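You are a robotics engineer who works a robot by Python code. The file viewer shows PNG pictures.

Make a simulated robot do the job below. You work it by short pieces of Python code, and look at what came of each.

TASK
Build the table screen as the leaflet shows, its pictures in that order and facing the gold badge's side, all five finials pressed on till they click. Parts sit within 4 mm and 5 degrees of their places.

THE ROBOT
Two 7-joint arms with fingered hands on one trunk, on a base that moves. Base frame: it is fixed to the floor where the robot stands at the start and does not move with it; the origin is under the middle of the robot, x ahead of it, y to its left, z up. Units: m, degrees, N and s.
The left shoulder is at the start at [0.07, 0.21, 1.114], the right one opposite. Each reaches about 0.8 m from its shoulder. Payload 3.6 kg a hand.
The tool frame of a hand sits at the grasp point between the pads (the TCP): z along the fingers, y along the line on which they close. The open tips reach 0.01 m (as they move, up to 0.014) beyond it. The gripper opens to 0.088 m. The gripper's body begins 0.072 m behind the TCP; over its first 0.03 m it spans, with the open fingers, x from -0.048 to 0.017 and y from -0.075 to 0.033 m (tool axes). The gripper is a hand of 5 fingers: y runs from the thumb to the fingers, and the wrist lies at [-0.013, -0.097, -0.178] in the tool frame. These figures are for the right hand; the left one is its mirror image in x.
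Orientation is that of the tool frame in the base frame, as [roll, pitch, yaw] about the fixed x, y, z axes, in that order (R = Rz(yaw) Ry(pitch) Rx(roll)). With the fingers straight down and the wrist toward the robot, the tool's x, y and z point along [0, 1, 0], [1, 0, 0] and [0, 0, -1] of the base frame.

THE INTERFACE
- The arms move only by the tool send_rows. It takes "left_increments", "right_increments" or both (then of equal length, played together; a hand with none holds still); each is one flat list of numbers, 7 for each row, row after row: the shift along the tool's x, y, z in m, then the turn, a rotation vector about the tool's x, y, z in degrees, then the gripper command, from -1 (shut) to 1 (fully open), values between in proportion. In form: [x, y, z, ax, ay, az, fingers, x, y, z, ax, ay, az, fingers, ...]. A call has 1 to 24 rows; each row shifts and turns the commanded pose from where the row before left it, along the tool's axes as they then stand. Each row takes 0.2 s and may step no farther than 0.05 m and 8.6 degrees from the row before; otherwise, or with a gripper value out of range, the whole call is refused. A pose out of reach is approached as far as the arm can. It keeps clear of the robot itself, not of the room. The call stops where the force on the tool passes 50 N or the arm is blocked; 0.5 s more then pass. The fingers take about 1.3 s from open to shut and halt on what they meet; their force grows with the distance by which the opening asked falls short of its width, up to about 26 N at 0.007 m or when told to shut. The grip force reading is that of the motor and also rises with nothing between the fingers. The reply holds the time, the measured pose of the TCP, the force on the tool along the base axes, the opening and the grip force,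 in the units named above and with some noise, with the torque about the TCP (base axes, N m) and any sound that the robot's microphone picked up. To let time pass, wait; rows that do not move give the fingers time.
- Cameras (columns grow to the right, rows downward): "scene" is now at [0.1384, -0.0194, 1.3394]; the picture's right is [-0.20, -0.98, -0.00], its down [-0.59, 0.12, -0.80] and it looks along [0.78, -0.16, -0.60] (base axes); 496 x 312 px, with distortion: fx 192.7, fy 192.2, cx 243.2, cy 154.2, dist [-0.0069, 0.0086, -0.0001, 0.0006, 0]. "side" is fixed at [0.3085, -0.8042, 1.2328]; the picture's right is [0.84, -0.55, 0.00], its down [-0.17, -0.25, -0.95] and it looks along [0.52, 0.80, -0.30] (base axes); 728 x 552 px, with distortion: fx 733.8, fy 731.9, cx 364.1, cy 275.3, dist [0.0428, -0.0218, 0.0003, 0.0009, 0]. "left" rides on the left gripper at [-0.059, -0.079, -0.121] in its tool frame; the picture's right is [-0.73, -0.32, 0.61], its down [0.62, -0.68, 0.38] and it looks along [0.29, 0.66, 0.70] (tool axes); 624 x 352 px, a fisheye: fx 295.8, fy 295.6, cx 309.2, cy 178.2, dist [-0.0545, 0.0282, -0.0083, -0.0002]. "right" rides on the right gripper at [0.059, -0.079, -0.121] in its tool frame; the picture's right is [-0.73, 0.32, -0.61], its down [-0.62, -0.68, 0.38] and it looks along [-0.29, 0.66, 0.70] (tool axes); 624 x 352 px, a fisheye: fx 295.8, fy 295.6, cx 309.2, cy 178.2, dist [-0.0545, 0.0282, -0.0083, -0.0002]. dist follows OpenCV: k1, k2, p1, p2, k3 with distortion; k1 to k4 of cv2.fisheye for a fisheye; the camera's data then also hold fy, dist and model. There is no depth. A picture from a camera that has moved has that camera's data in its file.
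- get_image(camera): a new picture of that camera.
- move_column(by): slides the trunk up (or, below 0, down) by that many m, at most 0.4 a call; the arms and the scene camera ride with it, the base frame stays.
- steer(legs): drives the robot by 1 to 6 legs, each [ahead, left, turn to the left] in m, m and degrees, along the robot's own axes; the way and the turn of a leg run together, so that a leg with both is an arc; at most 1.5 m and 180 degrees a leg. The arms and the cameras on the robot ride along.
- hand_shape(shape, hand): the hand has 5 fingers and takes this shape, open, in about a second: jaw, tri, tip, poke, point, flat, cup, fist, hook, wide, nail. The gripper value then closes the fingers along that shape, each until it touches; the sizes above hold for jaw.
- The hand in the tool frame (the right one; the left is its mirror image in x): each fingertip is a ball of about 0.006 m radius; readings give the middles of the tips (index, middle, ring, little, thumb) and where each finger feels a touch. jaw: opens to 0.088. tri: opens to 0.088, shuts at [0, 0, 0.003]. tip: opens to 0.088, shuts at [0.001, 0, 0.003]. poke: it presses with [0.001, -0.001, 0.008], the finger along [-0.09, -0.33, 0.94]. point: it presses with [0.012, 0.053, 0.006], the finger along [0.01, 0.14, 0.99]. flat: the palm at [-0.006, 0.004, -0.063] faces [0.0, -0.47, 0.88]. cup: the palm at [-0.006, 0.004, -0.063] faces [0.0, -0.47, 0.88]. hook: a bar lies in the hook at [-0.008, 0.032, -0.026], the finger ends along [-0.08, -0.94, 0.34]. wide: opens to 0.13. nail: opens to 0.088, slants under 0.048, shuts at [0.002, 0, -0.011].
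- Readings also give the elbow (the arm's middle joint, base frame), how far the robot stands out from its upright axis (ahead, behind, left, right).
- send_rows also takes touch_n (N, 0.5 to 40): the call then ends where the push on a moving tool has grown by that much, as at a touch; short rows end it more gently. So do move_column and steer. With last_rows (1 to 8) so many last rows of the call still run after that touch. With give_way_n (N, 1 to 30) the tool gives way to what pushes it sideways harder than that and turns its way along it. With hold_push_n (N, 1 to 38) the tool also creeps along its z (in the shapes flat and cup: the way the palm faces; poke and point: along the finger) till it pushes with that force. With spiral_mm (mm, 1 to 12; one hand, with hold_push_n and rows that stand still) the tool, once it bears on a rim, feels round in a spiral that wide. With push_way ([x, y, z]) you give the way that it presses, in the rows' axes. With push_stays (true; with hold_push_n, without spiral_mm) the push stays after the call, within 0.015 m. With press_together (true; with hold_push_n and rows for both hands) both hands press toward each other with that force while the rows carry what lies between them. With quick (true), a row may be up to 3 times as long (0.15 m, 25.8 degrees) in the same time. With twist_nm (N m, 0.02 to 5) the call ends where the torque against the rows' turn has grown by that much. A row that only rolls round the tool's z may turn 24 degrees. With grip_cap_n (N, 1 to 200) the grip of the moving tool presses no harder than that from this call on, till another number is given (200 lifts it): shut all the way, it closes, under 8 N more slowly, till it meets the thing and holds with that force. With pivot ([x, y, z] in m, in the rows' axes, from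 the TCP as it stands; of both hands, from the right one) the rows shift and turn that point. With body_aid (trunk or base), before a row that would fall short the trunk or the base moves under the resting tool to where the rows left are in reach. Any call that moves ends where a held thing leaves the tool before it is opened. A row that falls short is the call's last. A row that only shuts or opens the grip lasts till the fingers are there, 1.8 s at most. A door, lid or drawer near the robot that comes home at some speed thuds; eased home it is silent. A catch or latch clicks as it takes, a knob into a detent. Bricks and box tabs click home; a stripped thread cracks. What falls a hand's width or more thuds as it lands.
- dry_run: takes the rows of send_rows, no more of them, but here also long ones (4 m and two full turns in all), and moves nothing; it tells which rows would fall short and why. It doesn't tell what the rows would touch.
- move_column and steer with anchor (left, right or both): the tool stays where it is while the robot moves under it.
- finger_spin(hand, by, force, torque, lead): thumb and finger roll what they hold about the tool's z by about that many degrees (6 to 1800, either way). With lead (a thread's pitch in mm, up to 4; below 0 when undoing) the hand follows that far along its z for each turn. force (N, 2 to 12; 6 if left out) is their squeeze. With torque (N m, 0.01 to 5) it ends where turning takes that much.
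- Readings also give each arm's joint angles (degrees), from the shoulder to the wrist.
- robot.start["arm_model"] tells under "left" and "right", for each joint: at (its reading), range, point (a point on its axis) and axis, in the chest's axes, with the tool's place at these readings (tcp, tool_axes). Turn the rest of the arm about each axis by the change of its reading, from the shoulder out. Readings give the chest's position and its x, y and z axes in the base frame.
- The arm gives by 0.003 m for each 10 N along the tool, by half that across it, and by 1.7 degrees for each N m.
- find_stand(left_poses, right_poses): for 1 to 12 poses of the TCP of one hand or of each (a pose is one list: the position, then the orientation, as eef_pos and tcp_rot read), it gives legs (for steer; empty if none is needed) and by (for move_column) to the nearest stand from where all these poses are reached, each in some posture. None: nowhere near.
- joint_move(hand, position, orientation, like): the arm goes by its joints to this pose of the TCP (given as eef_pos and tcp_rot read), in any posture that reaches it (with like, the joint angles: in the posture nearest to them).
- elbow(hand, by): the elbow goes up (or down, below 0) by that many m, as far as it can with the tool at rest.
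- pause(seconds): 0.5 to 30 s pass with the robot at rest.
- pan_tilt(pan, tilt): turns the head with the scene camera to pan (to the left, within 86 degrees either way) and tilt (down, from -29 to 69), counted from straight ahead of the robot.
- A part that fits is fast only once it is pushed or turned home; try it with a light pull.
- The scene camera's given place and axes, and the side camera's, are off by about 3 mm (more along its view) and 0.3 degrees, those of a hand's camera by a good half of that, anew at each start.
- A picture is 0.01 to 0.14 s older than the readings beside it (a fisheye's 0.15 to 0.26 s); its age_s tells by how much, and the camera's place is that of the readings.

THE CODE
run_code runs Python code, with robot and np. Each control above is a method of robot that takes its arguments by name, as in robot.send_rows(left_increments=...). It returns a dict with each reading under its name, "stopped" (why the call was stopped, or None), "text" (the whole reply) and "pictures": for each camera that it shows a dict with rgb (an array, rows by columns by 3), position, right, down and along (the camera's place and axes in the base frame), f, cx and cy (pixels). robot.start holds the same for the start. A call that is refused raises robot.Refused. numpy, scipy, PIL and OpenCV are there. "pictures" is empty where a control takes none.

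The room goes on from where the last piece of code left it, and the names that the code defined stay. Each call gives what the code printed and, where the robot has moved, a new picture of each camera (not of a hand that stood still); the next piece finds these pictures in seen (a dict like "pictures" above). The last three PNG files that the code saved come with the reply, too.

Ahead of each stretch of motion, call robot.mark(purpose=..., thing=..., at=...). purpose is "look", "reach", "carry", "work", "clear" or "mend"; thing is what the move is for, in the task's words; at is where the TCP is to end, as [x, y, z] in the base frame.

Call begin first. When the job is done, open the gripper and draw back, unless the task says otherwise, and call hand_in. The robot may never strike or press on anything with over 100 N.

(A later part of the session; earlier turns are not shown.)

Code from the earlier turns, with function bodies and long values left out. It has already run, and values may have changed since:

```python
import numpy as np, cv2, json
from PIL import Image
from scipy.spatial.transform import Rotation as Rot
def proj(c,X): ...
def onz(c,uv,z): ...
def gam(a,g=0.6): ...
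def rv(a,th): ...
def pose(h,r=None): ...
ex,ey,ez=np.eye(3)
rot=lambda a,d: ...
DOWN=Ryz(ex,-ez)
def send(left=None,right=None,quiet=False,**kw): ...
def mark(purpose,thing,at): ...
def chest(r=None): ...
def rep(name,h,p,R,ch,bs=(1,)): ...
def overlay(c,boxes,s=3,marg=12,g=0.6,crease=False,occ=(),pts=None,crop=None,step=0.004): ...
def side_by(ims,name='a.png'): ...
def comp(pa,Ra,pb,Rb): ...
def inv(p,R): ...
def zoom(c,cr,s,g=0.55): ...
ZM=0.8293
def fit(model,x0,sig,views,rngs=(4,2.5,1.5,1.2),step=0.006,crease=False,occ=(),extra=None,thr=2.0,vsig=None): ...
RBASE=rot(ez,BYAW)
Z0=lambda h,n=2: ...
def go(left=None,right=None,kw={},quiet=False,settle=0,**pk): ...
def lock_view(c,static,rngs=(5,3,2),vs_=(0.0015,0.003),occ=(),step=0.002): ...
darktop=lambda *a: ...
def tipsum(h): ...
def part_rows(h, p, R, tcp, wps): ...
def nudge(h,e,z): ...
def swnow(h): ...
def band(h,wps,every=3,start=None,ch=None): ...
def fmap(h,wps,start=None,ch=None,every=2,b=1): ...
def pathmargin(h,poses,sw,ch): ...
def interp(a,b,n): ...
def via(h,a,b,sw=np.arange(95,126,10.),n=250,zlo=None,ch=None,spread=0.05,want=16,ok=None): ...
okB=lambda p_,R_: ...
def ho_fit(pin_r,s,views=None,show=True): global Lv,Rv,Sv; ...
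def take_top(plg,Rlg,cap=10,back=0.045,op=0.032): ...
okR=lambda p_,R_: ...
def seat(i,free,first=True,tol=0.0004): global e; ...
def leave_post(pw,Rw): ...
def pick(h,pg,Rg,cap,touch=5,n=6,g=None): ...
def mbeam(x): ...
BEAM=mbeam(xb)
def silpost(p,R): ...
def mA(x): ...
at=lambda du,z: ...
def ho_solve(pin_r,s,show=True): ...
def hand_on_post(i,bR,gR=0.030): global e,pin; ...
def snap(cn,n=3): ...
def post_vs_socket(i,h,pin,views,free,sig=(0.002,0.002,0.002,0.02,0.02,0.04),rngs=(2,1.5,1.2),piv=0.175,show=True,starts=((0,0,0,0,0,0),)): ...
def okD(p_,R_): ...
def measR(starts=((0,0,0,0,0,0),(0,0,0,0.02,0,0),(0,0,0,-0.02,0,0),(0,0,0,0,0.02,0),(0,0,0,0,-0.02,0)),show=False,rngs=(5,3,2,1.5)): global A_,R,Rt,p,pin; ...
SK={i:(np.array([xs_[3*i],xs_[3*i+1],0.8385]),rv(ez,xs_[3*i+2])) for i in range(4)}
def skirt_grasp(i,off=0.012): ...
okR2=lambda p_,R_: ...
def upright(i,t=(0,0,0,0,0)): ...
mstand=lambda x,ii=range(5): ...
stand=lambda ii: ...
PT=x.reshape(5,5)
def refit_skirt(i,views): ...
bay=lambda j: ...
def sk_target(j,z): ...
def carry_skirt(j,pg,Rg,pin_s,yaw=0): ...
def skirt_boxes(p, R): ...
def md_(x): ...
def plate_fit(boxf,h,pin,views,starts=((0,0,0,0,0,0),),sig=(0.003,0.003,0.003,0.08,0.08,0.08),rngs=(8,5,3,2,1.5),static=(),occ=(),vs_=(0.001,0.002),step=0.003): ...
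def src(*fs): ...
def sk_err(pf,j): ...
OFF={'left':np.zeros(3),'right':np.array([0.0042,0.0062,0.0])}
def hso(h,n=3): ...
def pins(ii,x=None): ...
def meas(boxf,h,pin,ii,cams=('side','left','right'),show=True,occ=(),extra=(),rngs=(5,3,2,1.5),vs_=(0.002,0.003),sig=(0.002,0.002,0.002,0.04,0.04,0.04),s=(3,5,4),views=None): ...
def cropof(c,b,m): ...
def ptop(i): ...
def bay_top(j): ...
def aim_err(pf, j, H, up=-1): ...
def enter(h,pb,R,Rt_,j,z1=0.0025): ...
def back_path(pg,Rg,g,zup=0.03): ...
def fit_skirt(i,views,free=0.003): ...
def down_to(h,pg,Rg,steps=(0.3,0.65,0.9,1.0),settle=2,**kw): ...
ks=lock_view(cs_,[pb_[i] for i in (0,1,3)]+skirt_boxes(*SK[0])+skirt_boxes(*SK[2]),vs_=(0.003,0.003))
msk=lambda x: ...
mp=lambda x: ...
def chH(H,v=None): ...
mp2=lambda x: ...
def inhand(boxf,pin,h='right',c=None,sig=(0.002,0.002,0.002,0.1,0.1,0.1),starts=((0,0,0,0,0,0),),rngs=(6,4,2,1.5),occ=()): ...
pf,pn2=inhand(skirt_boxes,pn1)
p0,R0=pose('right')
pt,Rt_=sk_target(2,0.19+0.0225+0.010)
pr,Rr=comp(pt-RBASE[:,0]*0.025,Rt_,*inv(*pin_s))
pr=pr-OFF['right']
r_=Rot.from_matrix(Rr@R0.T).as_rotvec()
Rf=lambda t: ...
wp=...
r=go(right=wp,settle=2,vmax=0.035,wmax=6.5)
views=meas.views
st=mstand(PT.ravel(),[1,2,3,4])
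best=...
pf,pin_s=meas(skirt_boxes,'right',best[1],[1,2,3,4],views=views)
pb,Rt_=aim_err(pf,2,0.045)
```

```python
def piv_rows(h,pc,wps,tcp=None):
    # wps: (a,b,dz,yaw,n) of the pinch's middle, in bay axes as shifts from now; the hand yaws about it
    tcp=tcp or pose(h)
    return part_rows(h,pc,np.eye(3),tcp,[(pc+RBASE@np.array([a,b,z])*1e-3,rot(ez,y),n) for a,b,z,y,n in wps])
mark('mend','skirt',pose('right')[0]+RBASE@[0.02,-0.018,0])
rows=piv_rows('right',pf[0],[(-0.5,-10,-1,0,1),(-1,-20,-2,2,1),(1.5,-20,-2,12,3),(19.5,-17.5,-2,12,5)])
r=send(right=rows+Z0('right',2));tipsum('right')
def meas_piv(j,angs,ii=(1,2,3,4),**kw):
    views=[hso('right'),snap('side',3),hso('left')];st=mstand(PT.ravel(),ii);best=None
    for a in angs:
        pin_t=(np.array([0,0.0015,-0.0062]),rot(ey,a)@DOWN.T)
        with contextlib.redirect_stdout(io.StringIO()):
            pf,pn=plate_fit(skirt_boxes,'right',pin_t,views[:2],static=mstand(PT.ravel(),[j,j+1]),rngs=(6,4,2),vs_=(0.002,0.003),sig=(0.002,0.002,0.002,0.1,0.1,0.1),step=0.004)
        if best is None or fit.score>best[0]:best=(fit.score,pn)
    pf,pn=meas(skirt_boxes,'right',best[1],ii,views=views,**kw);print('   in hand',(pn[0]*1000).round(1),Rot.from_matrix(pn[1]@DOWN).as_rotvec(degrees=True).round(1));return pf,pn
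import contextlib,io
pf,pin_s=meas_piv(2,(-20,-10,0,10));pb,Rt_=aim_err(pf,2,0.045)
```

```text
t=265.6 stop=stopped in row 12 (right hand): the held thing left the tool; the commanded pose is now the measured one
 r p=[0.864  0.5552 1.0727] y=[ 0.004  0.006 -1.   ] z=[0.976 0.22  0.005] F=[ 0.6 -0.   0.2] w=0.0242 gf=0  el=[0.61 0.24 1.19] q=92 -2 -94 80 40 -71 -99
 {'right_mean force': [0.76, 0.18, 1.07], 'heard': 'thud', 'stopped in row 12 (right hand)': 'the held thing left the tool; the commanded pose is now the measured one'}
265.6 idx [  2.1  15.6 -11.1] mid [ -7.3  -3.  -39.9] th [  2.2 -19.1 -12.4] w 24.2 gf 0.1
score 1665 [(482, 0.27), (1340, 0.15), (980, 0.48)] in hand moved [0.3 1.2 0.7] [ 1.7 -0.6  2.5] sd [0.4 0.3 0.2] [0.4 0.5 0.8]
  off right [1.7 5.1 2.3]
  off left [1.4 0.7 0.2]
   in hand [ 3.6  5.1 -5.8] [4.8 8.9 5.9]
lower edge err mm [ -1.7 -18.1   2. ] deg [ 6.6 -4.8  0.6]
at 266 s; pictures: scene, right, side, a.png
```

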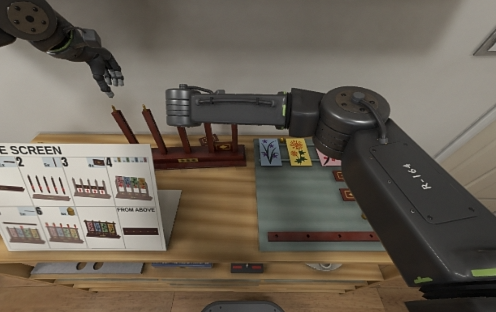

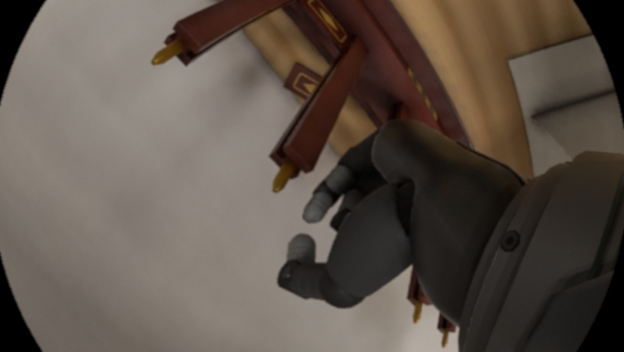

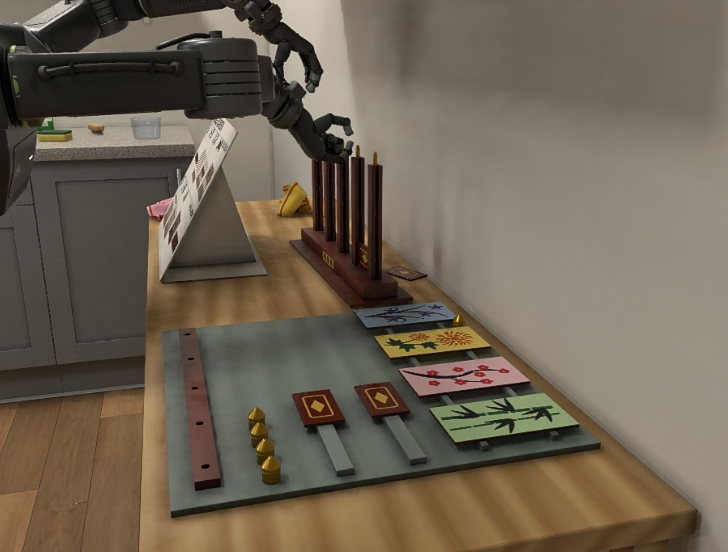

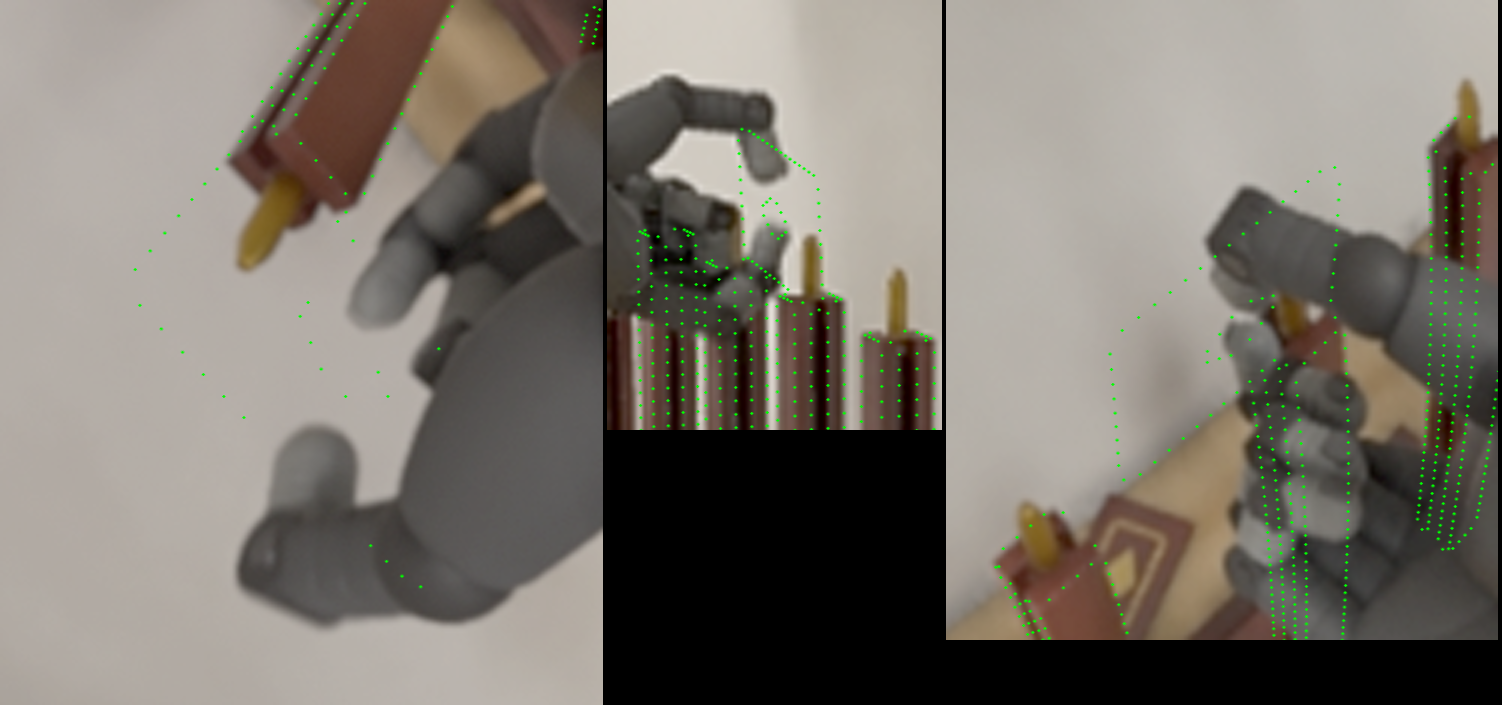

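```python
cr_=hso('right',4);cs_=snap('side',4);cl_=hso('left',4);csn=snap('scene',4)
side_by([zoom(cs_,(330,230,480,340),7,0.7)],'a.png')
side_by([zoom(cl_,(0,0,624,352),2,0.7)],'b.png')
side_by([zoom(cr_,(220,0,420,150),6,0.7)],'c.png')
```

```text
at 266 s; pictures: a.png, b.png, c.png
```

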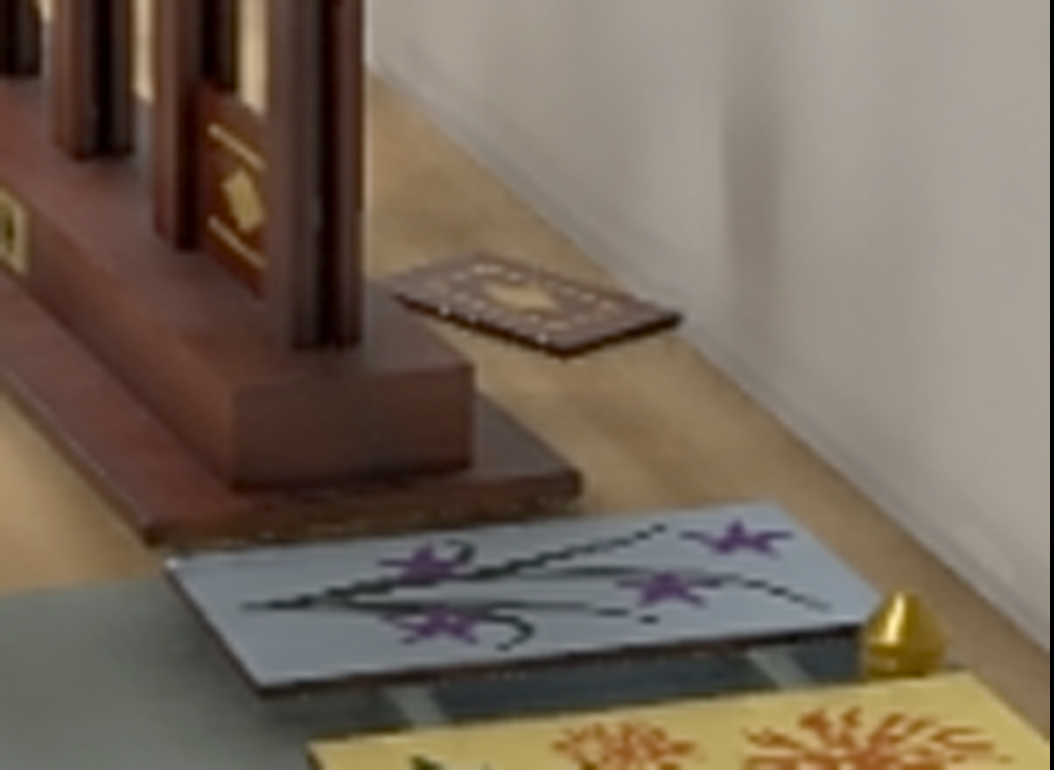

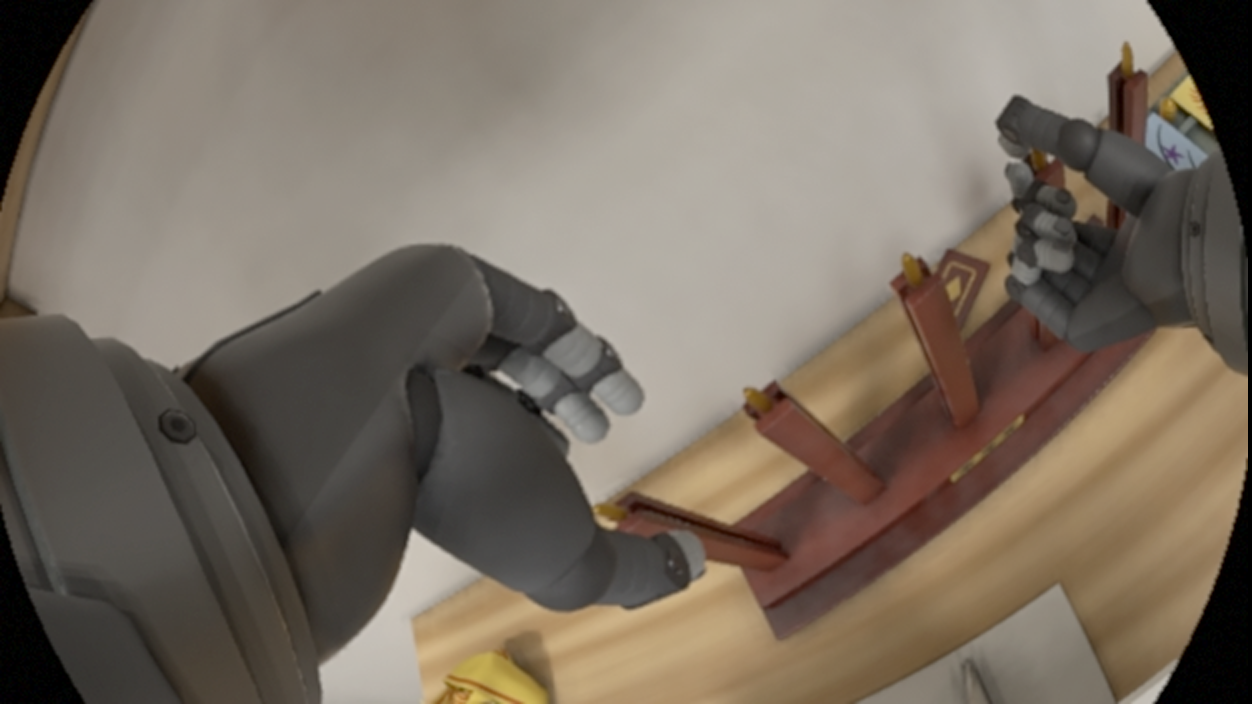

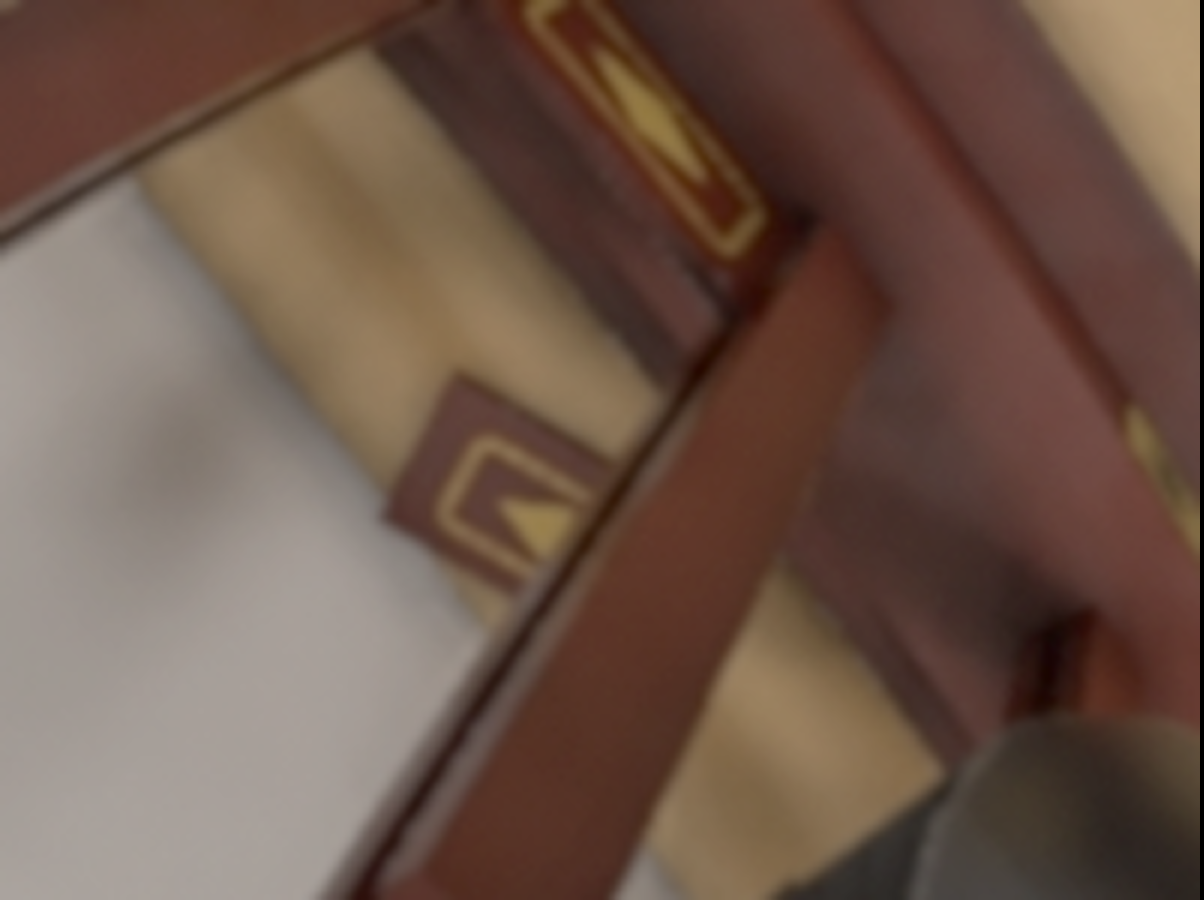

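```python
S_=lambda x,y,z:onz(cs_,np.array([330+(x+.5)/7-.5,230+(y+.5)/7-.5]),z)
cn=np.array([S_(x,y,0.825) for x,y in ((480,252),(680,315),(563,349),(375,280))]);print(cn)
print('table back edge',S_(380,75,0.822),S_(700,340,0.822),S_(1040,640,0.822))
print('plate corners',S_(580,472,0.829),S_(150,525,0.829),'beam',S_(472,362,0.8556),S_(232,382,0.8556))
c0=cn.mean(0);d=cn[1]-cn[0]+cn[2]-cn[3];yaw=np.arctan2(d[1],d[0])+np.pi/2
st=mstand(PT.ravel(),[1,2,3,4]);print(BEAM)
kr=lock_view(cr_,st,vs_=(0.003,0.004));print(fit.info);kl=lock_view(cl_,st,vs_=(0.003,0.004));print(fit.info)
x=fit(msk,[c0[0],c0[1],yaw,0.8235],[0.003,0.003,0.05,0.0005],[cs_,kr,kl],rngs=(5,3,2),step=0.003,occ=stand(range(5)));print(x,np.degrees(x[2]),fit.info)
SK[3]=(np.array([x[0],x[1],x[3]]),rv(ez,x[2]))
print([ (SK[3][0]+SK[3][1]@[a*0.0225,b*0.038,0]).round(4) for a in (-1,1) for b in (-1,1)])
R_=lambda x,y,z:onz(kr,np.array([220+(x+.5)/6-.5,(y+.5)/6-.5]),z)
print('right cam: table edge',R_(140,180,0.822),R_(380,490,0.822),R_(480,620,0.822),'plate edge',R_(372,50,0.829),R_(655,385,0.829),R_(935,765,0.829))
side_by([overlay(c,msk(x),s=7,marg=15) for c in (cs_,kr,kl)],'a.png')
```

```text
[[0.9637 0.5973 0.825 ]
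 [0.996  0.5287 0.825 ]
 [0.9569 0.5097 0.825 ]
 [0.9284 0.5804 0.825 ]]
table back edge [0.9972 0.7954 0.822 ] [0.9968 0.5159 0.822 ] [0.9917 0.2929 0.822 ]
plate corners [0.9252 0.4074 0.829 ] [0.8177 0.3996 0.829 ] beam [0.9011 0.417  0.8556] [0.8426 0.4181 0.8556]
[(array([0.8611, 0.6207, 0.8426]), array([[ 0.9987, -0.0516,  0.    ],
       [ 0.0516,  0.9987,  0.    ],
       [ 0.    ,  0.    ,  1.    ]]), array([0.0303, 0.2055, 0.013 ]), <function mbeam.<locals>.top at 0x7fc49cde05e0>), (array([0.8611, 0.6207, 0.8251]), array([[ 0.9987, -0.0516,  0.    ],
       [ 0.0516,  0.9987,  0.    ],
       [ 0.    ,  0.    ,  1.    ]]), array([0.055 , 0.2155, 0.0032]))]
[(779, 0.3)]
[(1507, 0.52)]
[0.9632 0.5601 0.457  0.8218] 26.181448547010156 [(99, 0.25), (51, 0.34), (59, 0.21)]
[array([0.9598, 0.516 , 0.8218]), array([0.9262, 0.5842, 0.8218]), array([1.0002, 0.5359, 0.8218]), array([0.9666, 0.6041, 0.8218])]
right cam: table edge [0.9923 0.4387 0.822 ] [0.995  0.5311 0.822 ] [0.9955 0.5706 0.822 ] plate edge [0.9235 0.4491 0.829 ] [0.9188 0.5402 0.829 ] [0.9145 0.6459 0.829 ]
at 266 s; pictures: a.png
```

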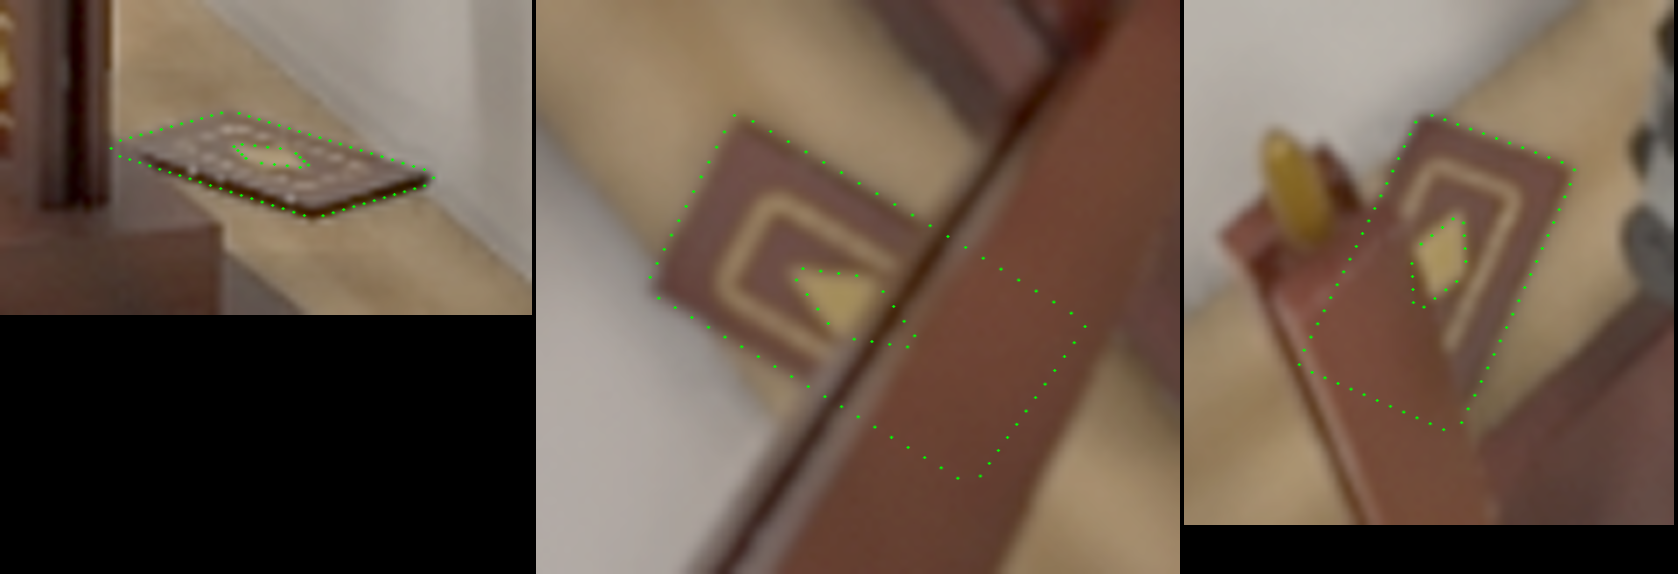

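```python
side_by([zoom(csn,(330,0,496,260),4,0.6),zoom(cs_,(560,380,728,552),5,0.6)],'a.png')
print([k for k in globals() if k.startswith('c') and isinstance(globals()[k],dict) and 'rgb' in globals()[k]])
print(robot.start['stands out'] if 'stands out' in robot.start else '', [k for k in robot.start.keys()])
c=robot.start['pictures']['scene'];Image.fromarray(cv2.resize(gam(c['rgb'],0.7),None,fx=3,fy=3,interpolation=cv2.INTER_CUBIC)).save('b.png')
```

```text
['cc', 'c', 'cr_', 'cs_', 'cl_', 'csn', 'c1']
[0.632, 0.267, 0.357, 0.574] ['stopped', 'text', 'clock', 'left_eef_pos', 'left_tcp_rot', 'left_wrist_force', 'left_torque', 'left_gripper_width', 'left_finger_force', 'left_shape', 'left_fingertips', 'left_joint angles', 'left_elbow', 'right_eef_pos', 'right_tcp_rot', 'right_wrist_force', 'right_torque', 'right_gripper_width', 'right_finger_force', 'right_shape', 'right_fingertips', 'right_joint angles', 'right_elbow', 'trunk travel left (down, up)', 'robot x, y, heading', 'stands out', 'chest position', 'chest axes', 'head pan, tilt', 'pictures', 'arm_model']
at 266 s; pictures: a.png, b.png
```

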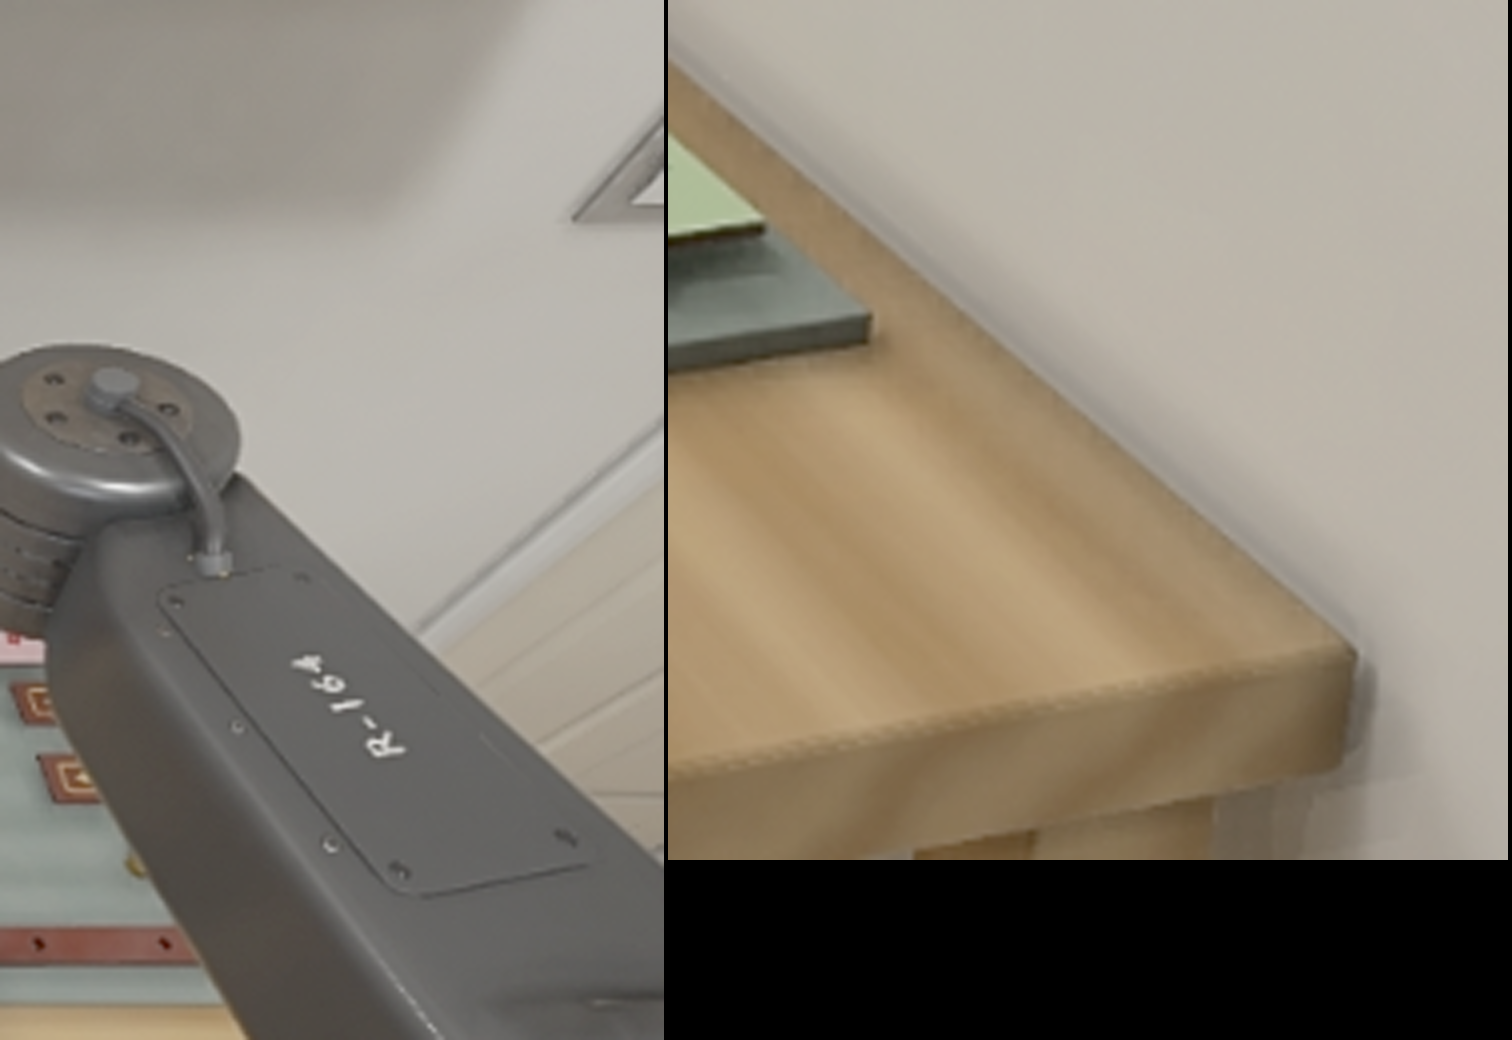

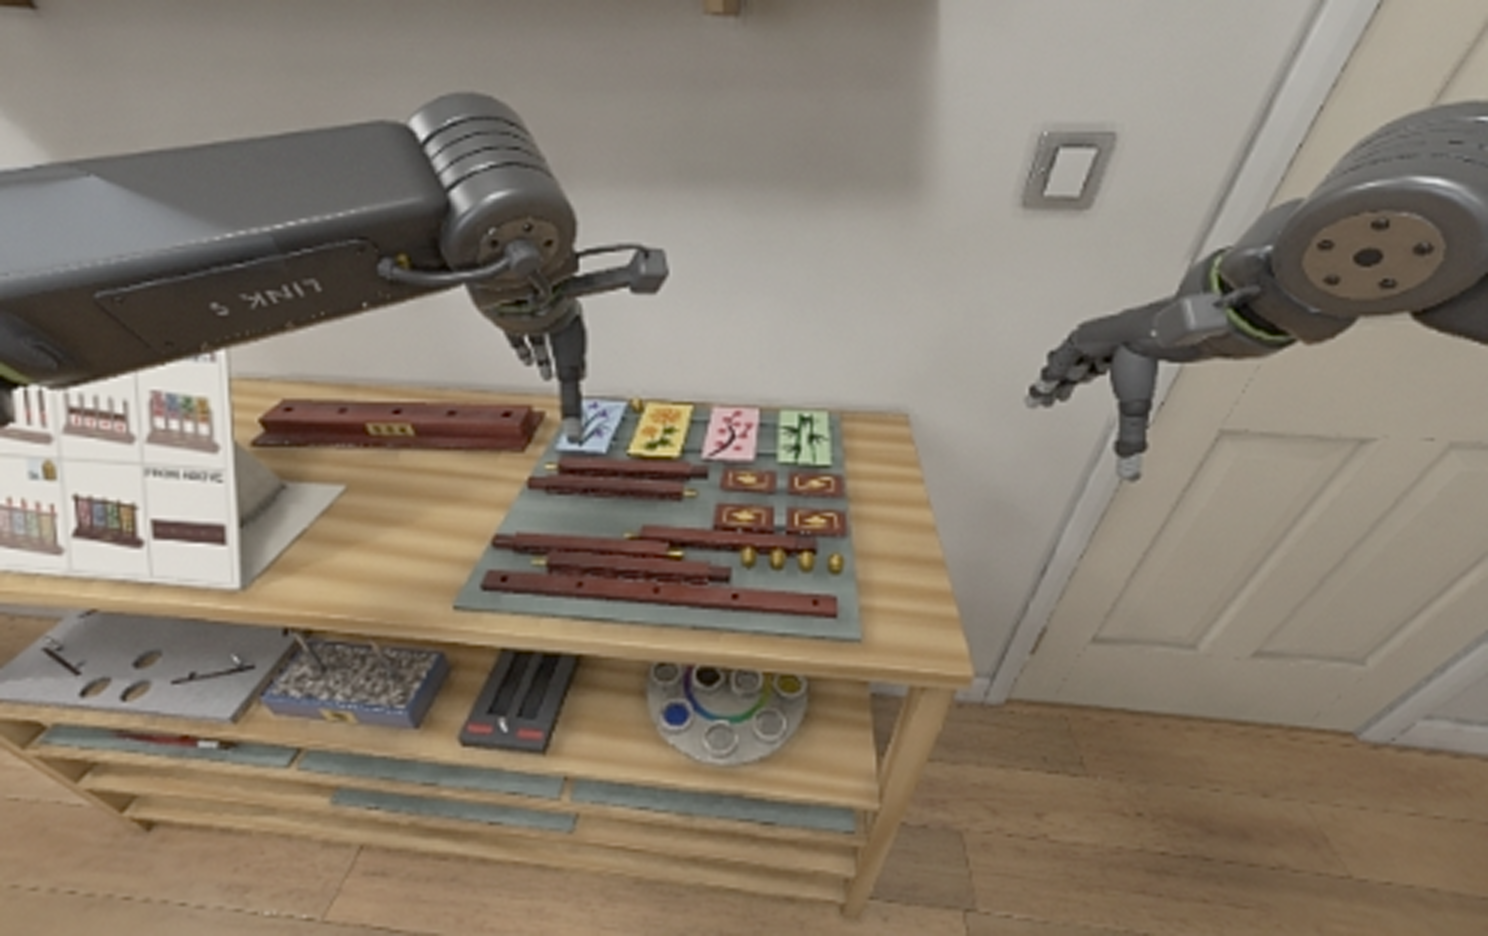

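```python
side_by([zoom(csn,(215,120,300,265),8,0.7),zoom(cs_,(330,270,480,345),7,0.7)],'a.png')
S2=lambda x,y,z:onz(ks,np.array([560+(x-668+.5)/5-.5,380+(y+.5)/5-.5]),z)
print('mat back right corner',S2(870,315,ZM),S2(870,342,0.822),'table edge',S2(900,265,0.822),S2(1340,640,0.822))
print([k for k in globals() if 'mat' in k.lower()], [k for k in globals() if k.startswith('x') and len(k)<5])
```

```text
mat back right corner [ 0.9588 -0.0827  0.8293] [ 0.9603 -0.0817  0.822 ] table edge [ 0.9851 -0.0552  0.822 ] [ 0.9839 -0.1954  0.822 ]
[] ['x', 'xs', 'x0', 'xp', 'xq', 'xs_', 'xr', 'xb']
at 266 s; pictures: a.png
```

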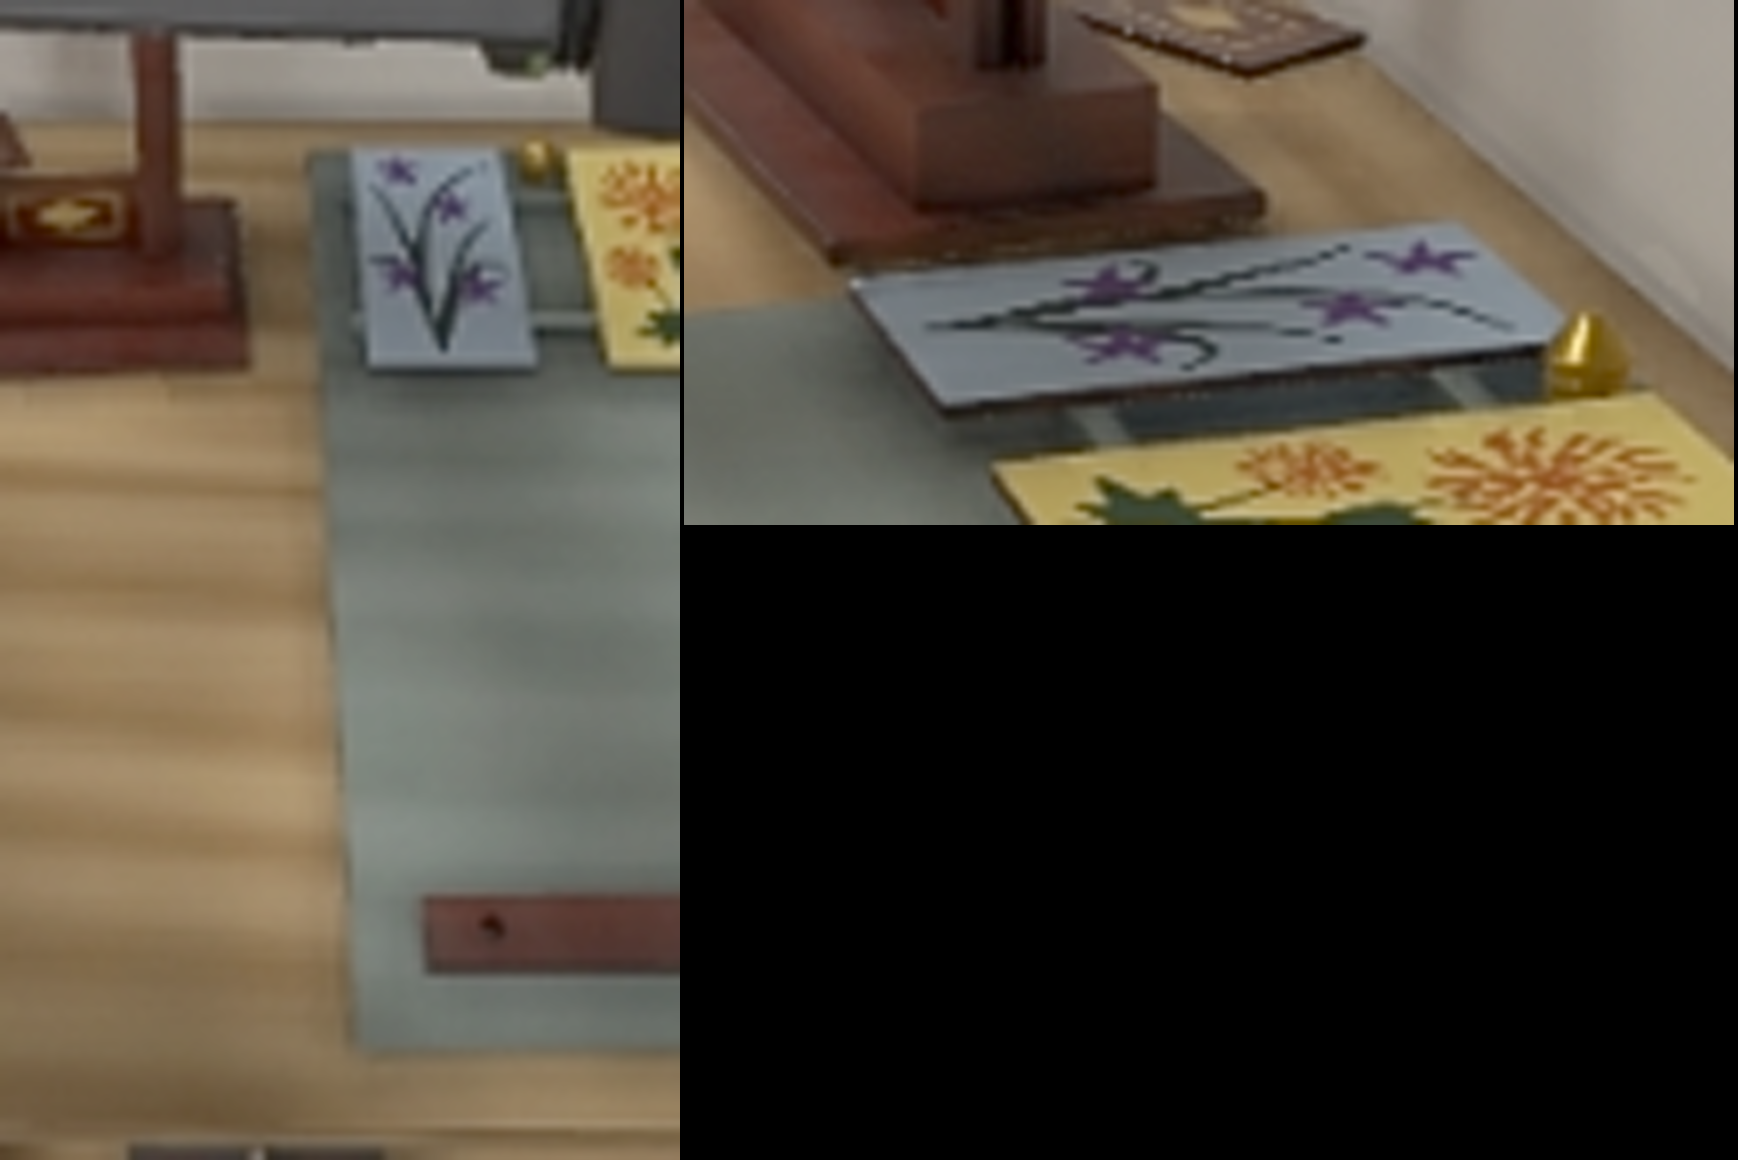

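```python
def chain(a,b,r,n=None,r2=None):
    a,b=np.array(a,float),np.array(b,float);n=n or max(2,int(np.linalg.norm(b-a)/(0.6*r))+1);r2=r if r2 is None else r2
    return [(*(a+(b-a)*t),r+(r2-r)*t) for t in np.linspace(0,1,n)]
WR=np.array([-13,-97,-178.])
def body():
    s=[(*WR,50)]+chain((-13,-85,-135),(-13,-58,-115),34)
    for x in (-30,-15,0):s+=chain((x*0.6-6,-35,-100),(x*1.1,18,-72),16,r2=14)
    s+=chain((2,-30,-90),(2,-33,-55),15,r2=11)+[(59,-79,-121,17)]+chain((20,-85,-130),(59,-84,-128),8)
    return s
def curled(fs=(1,2,3)):
    s=[]
    for i in fs:
        x=(4,-9,-23,-37)[i];d=(0,0,-4,-12)[i];s+=chain((x,22,-70),(x,27,-33+d),7.5)+chain((x,27,-33+d),(x,4,-28+d),7)
    return s
HM={'nail':np.array(body()+curled()+chain((4,24,-70),(1,42,-40),8)+chain((1,42,-40),(0,42,-22),7)+chain((0,42,-22),(0,30,-11),6.3,r2=6)+chain((2,-33,-55),(0,-48,-20),9,r2=8)+chain((0,-48,-20),(0,-31,-11),7,r2=6))/1000,
    'point':np.array(body()+curled()+chain((5,26,-70),(12,52,0),8,r2=6)+chain((2,-33,-55),(8,-30,-25),9,r2=8))/1000}
def draw_sph(c,Sw,s,cr,g=0.6):
    im=zoom(c,cr,s,g).copy()
    for *p,r in Sw:
        p=np.array(p);d=p-c['position'];L=np.linalg.norm(d);d/=L;a=np.cross(d,ez);a/=np.linalg.norm(a);b=np.cross(d,a);t=np.linspace(0,2*np.pi,25)
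        uv=proj(c,p+r*(np.outer(np.cos(t),a)+np.outer(np.sin(t),b)));q=((uv-cr[:2]+.5)*s-.5)
        if np.abs(q).max()<5000:cv2.polylines(im,[np.round(q*16).astype(np.int32)],False,(0,255,0),1,cv2.LINE_AA,4)
    return im
def world(M,p,R):return np.c_[p+M[:,:3]@R.T,M[:,3]]
p_,R_=pose('right');Sw=world(HM['nail'],p_+OFF['right'],R_)
side_by([draw_sph(cs_,Sw,6,(180,30,380,180))],'a.png')
side_by([draw_sph(kl,Sw,5,(470,20,624,200)),draw_sph(csn,Sw,6,(150,70,260,160))],'b.png')
```

```text
at 266 s; pictures: a.png, b.png
```

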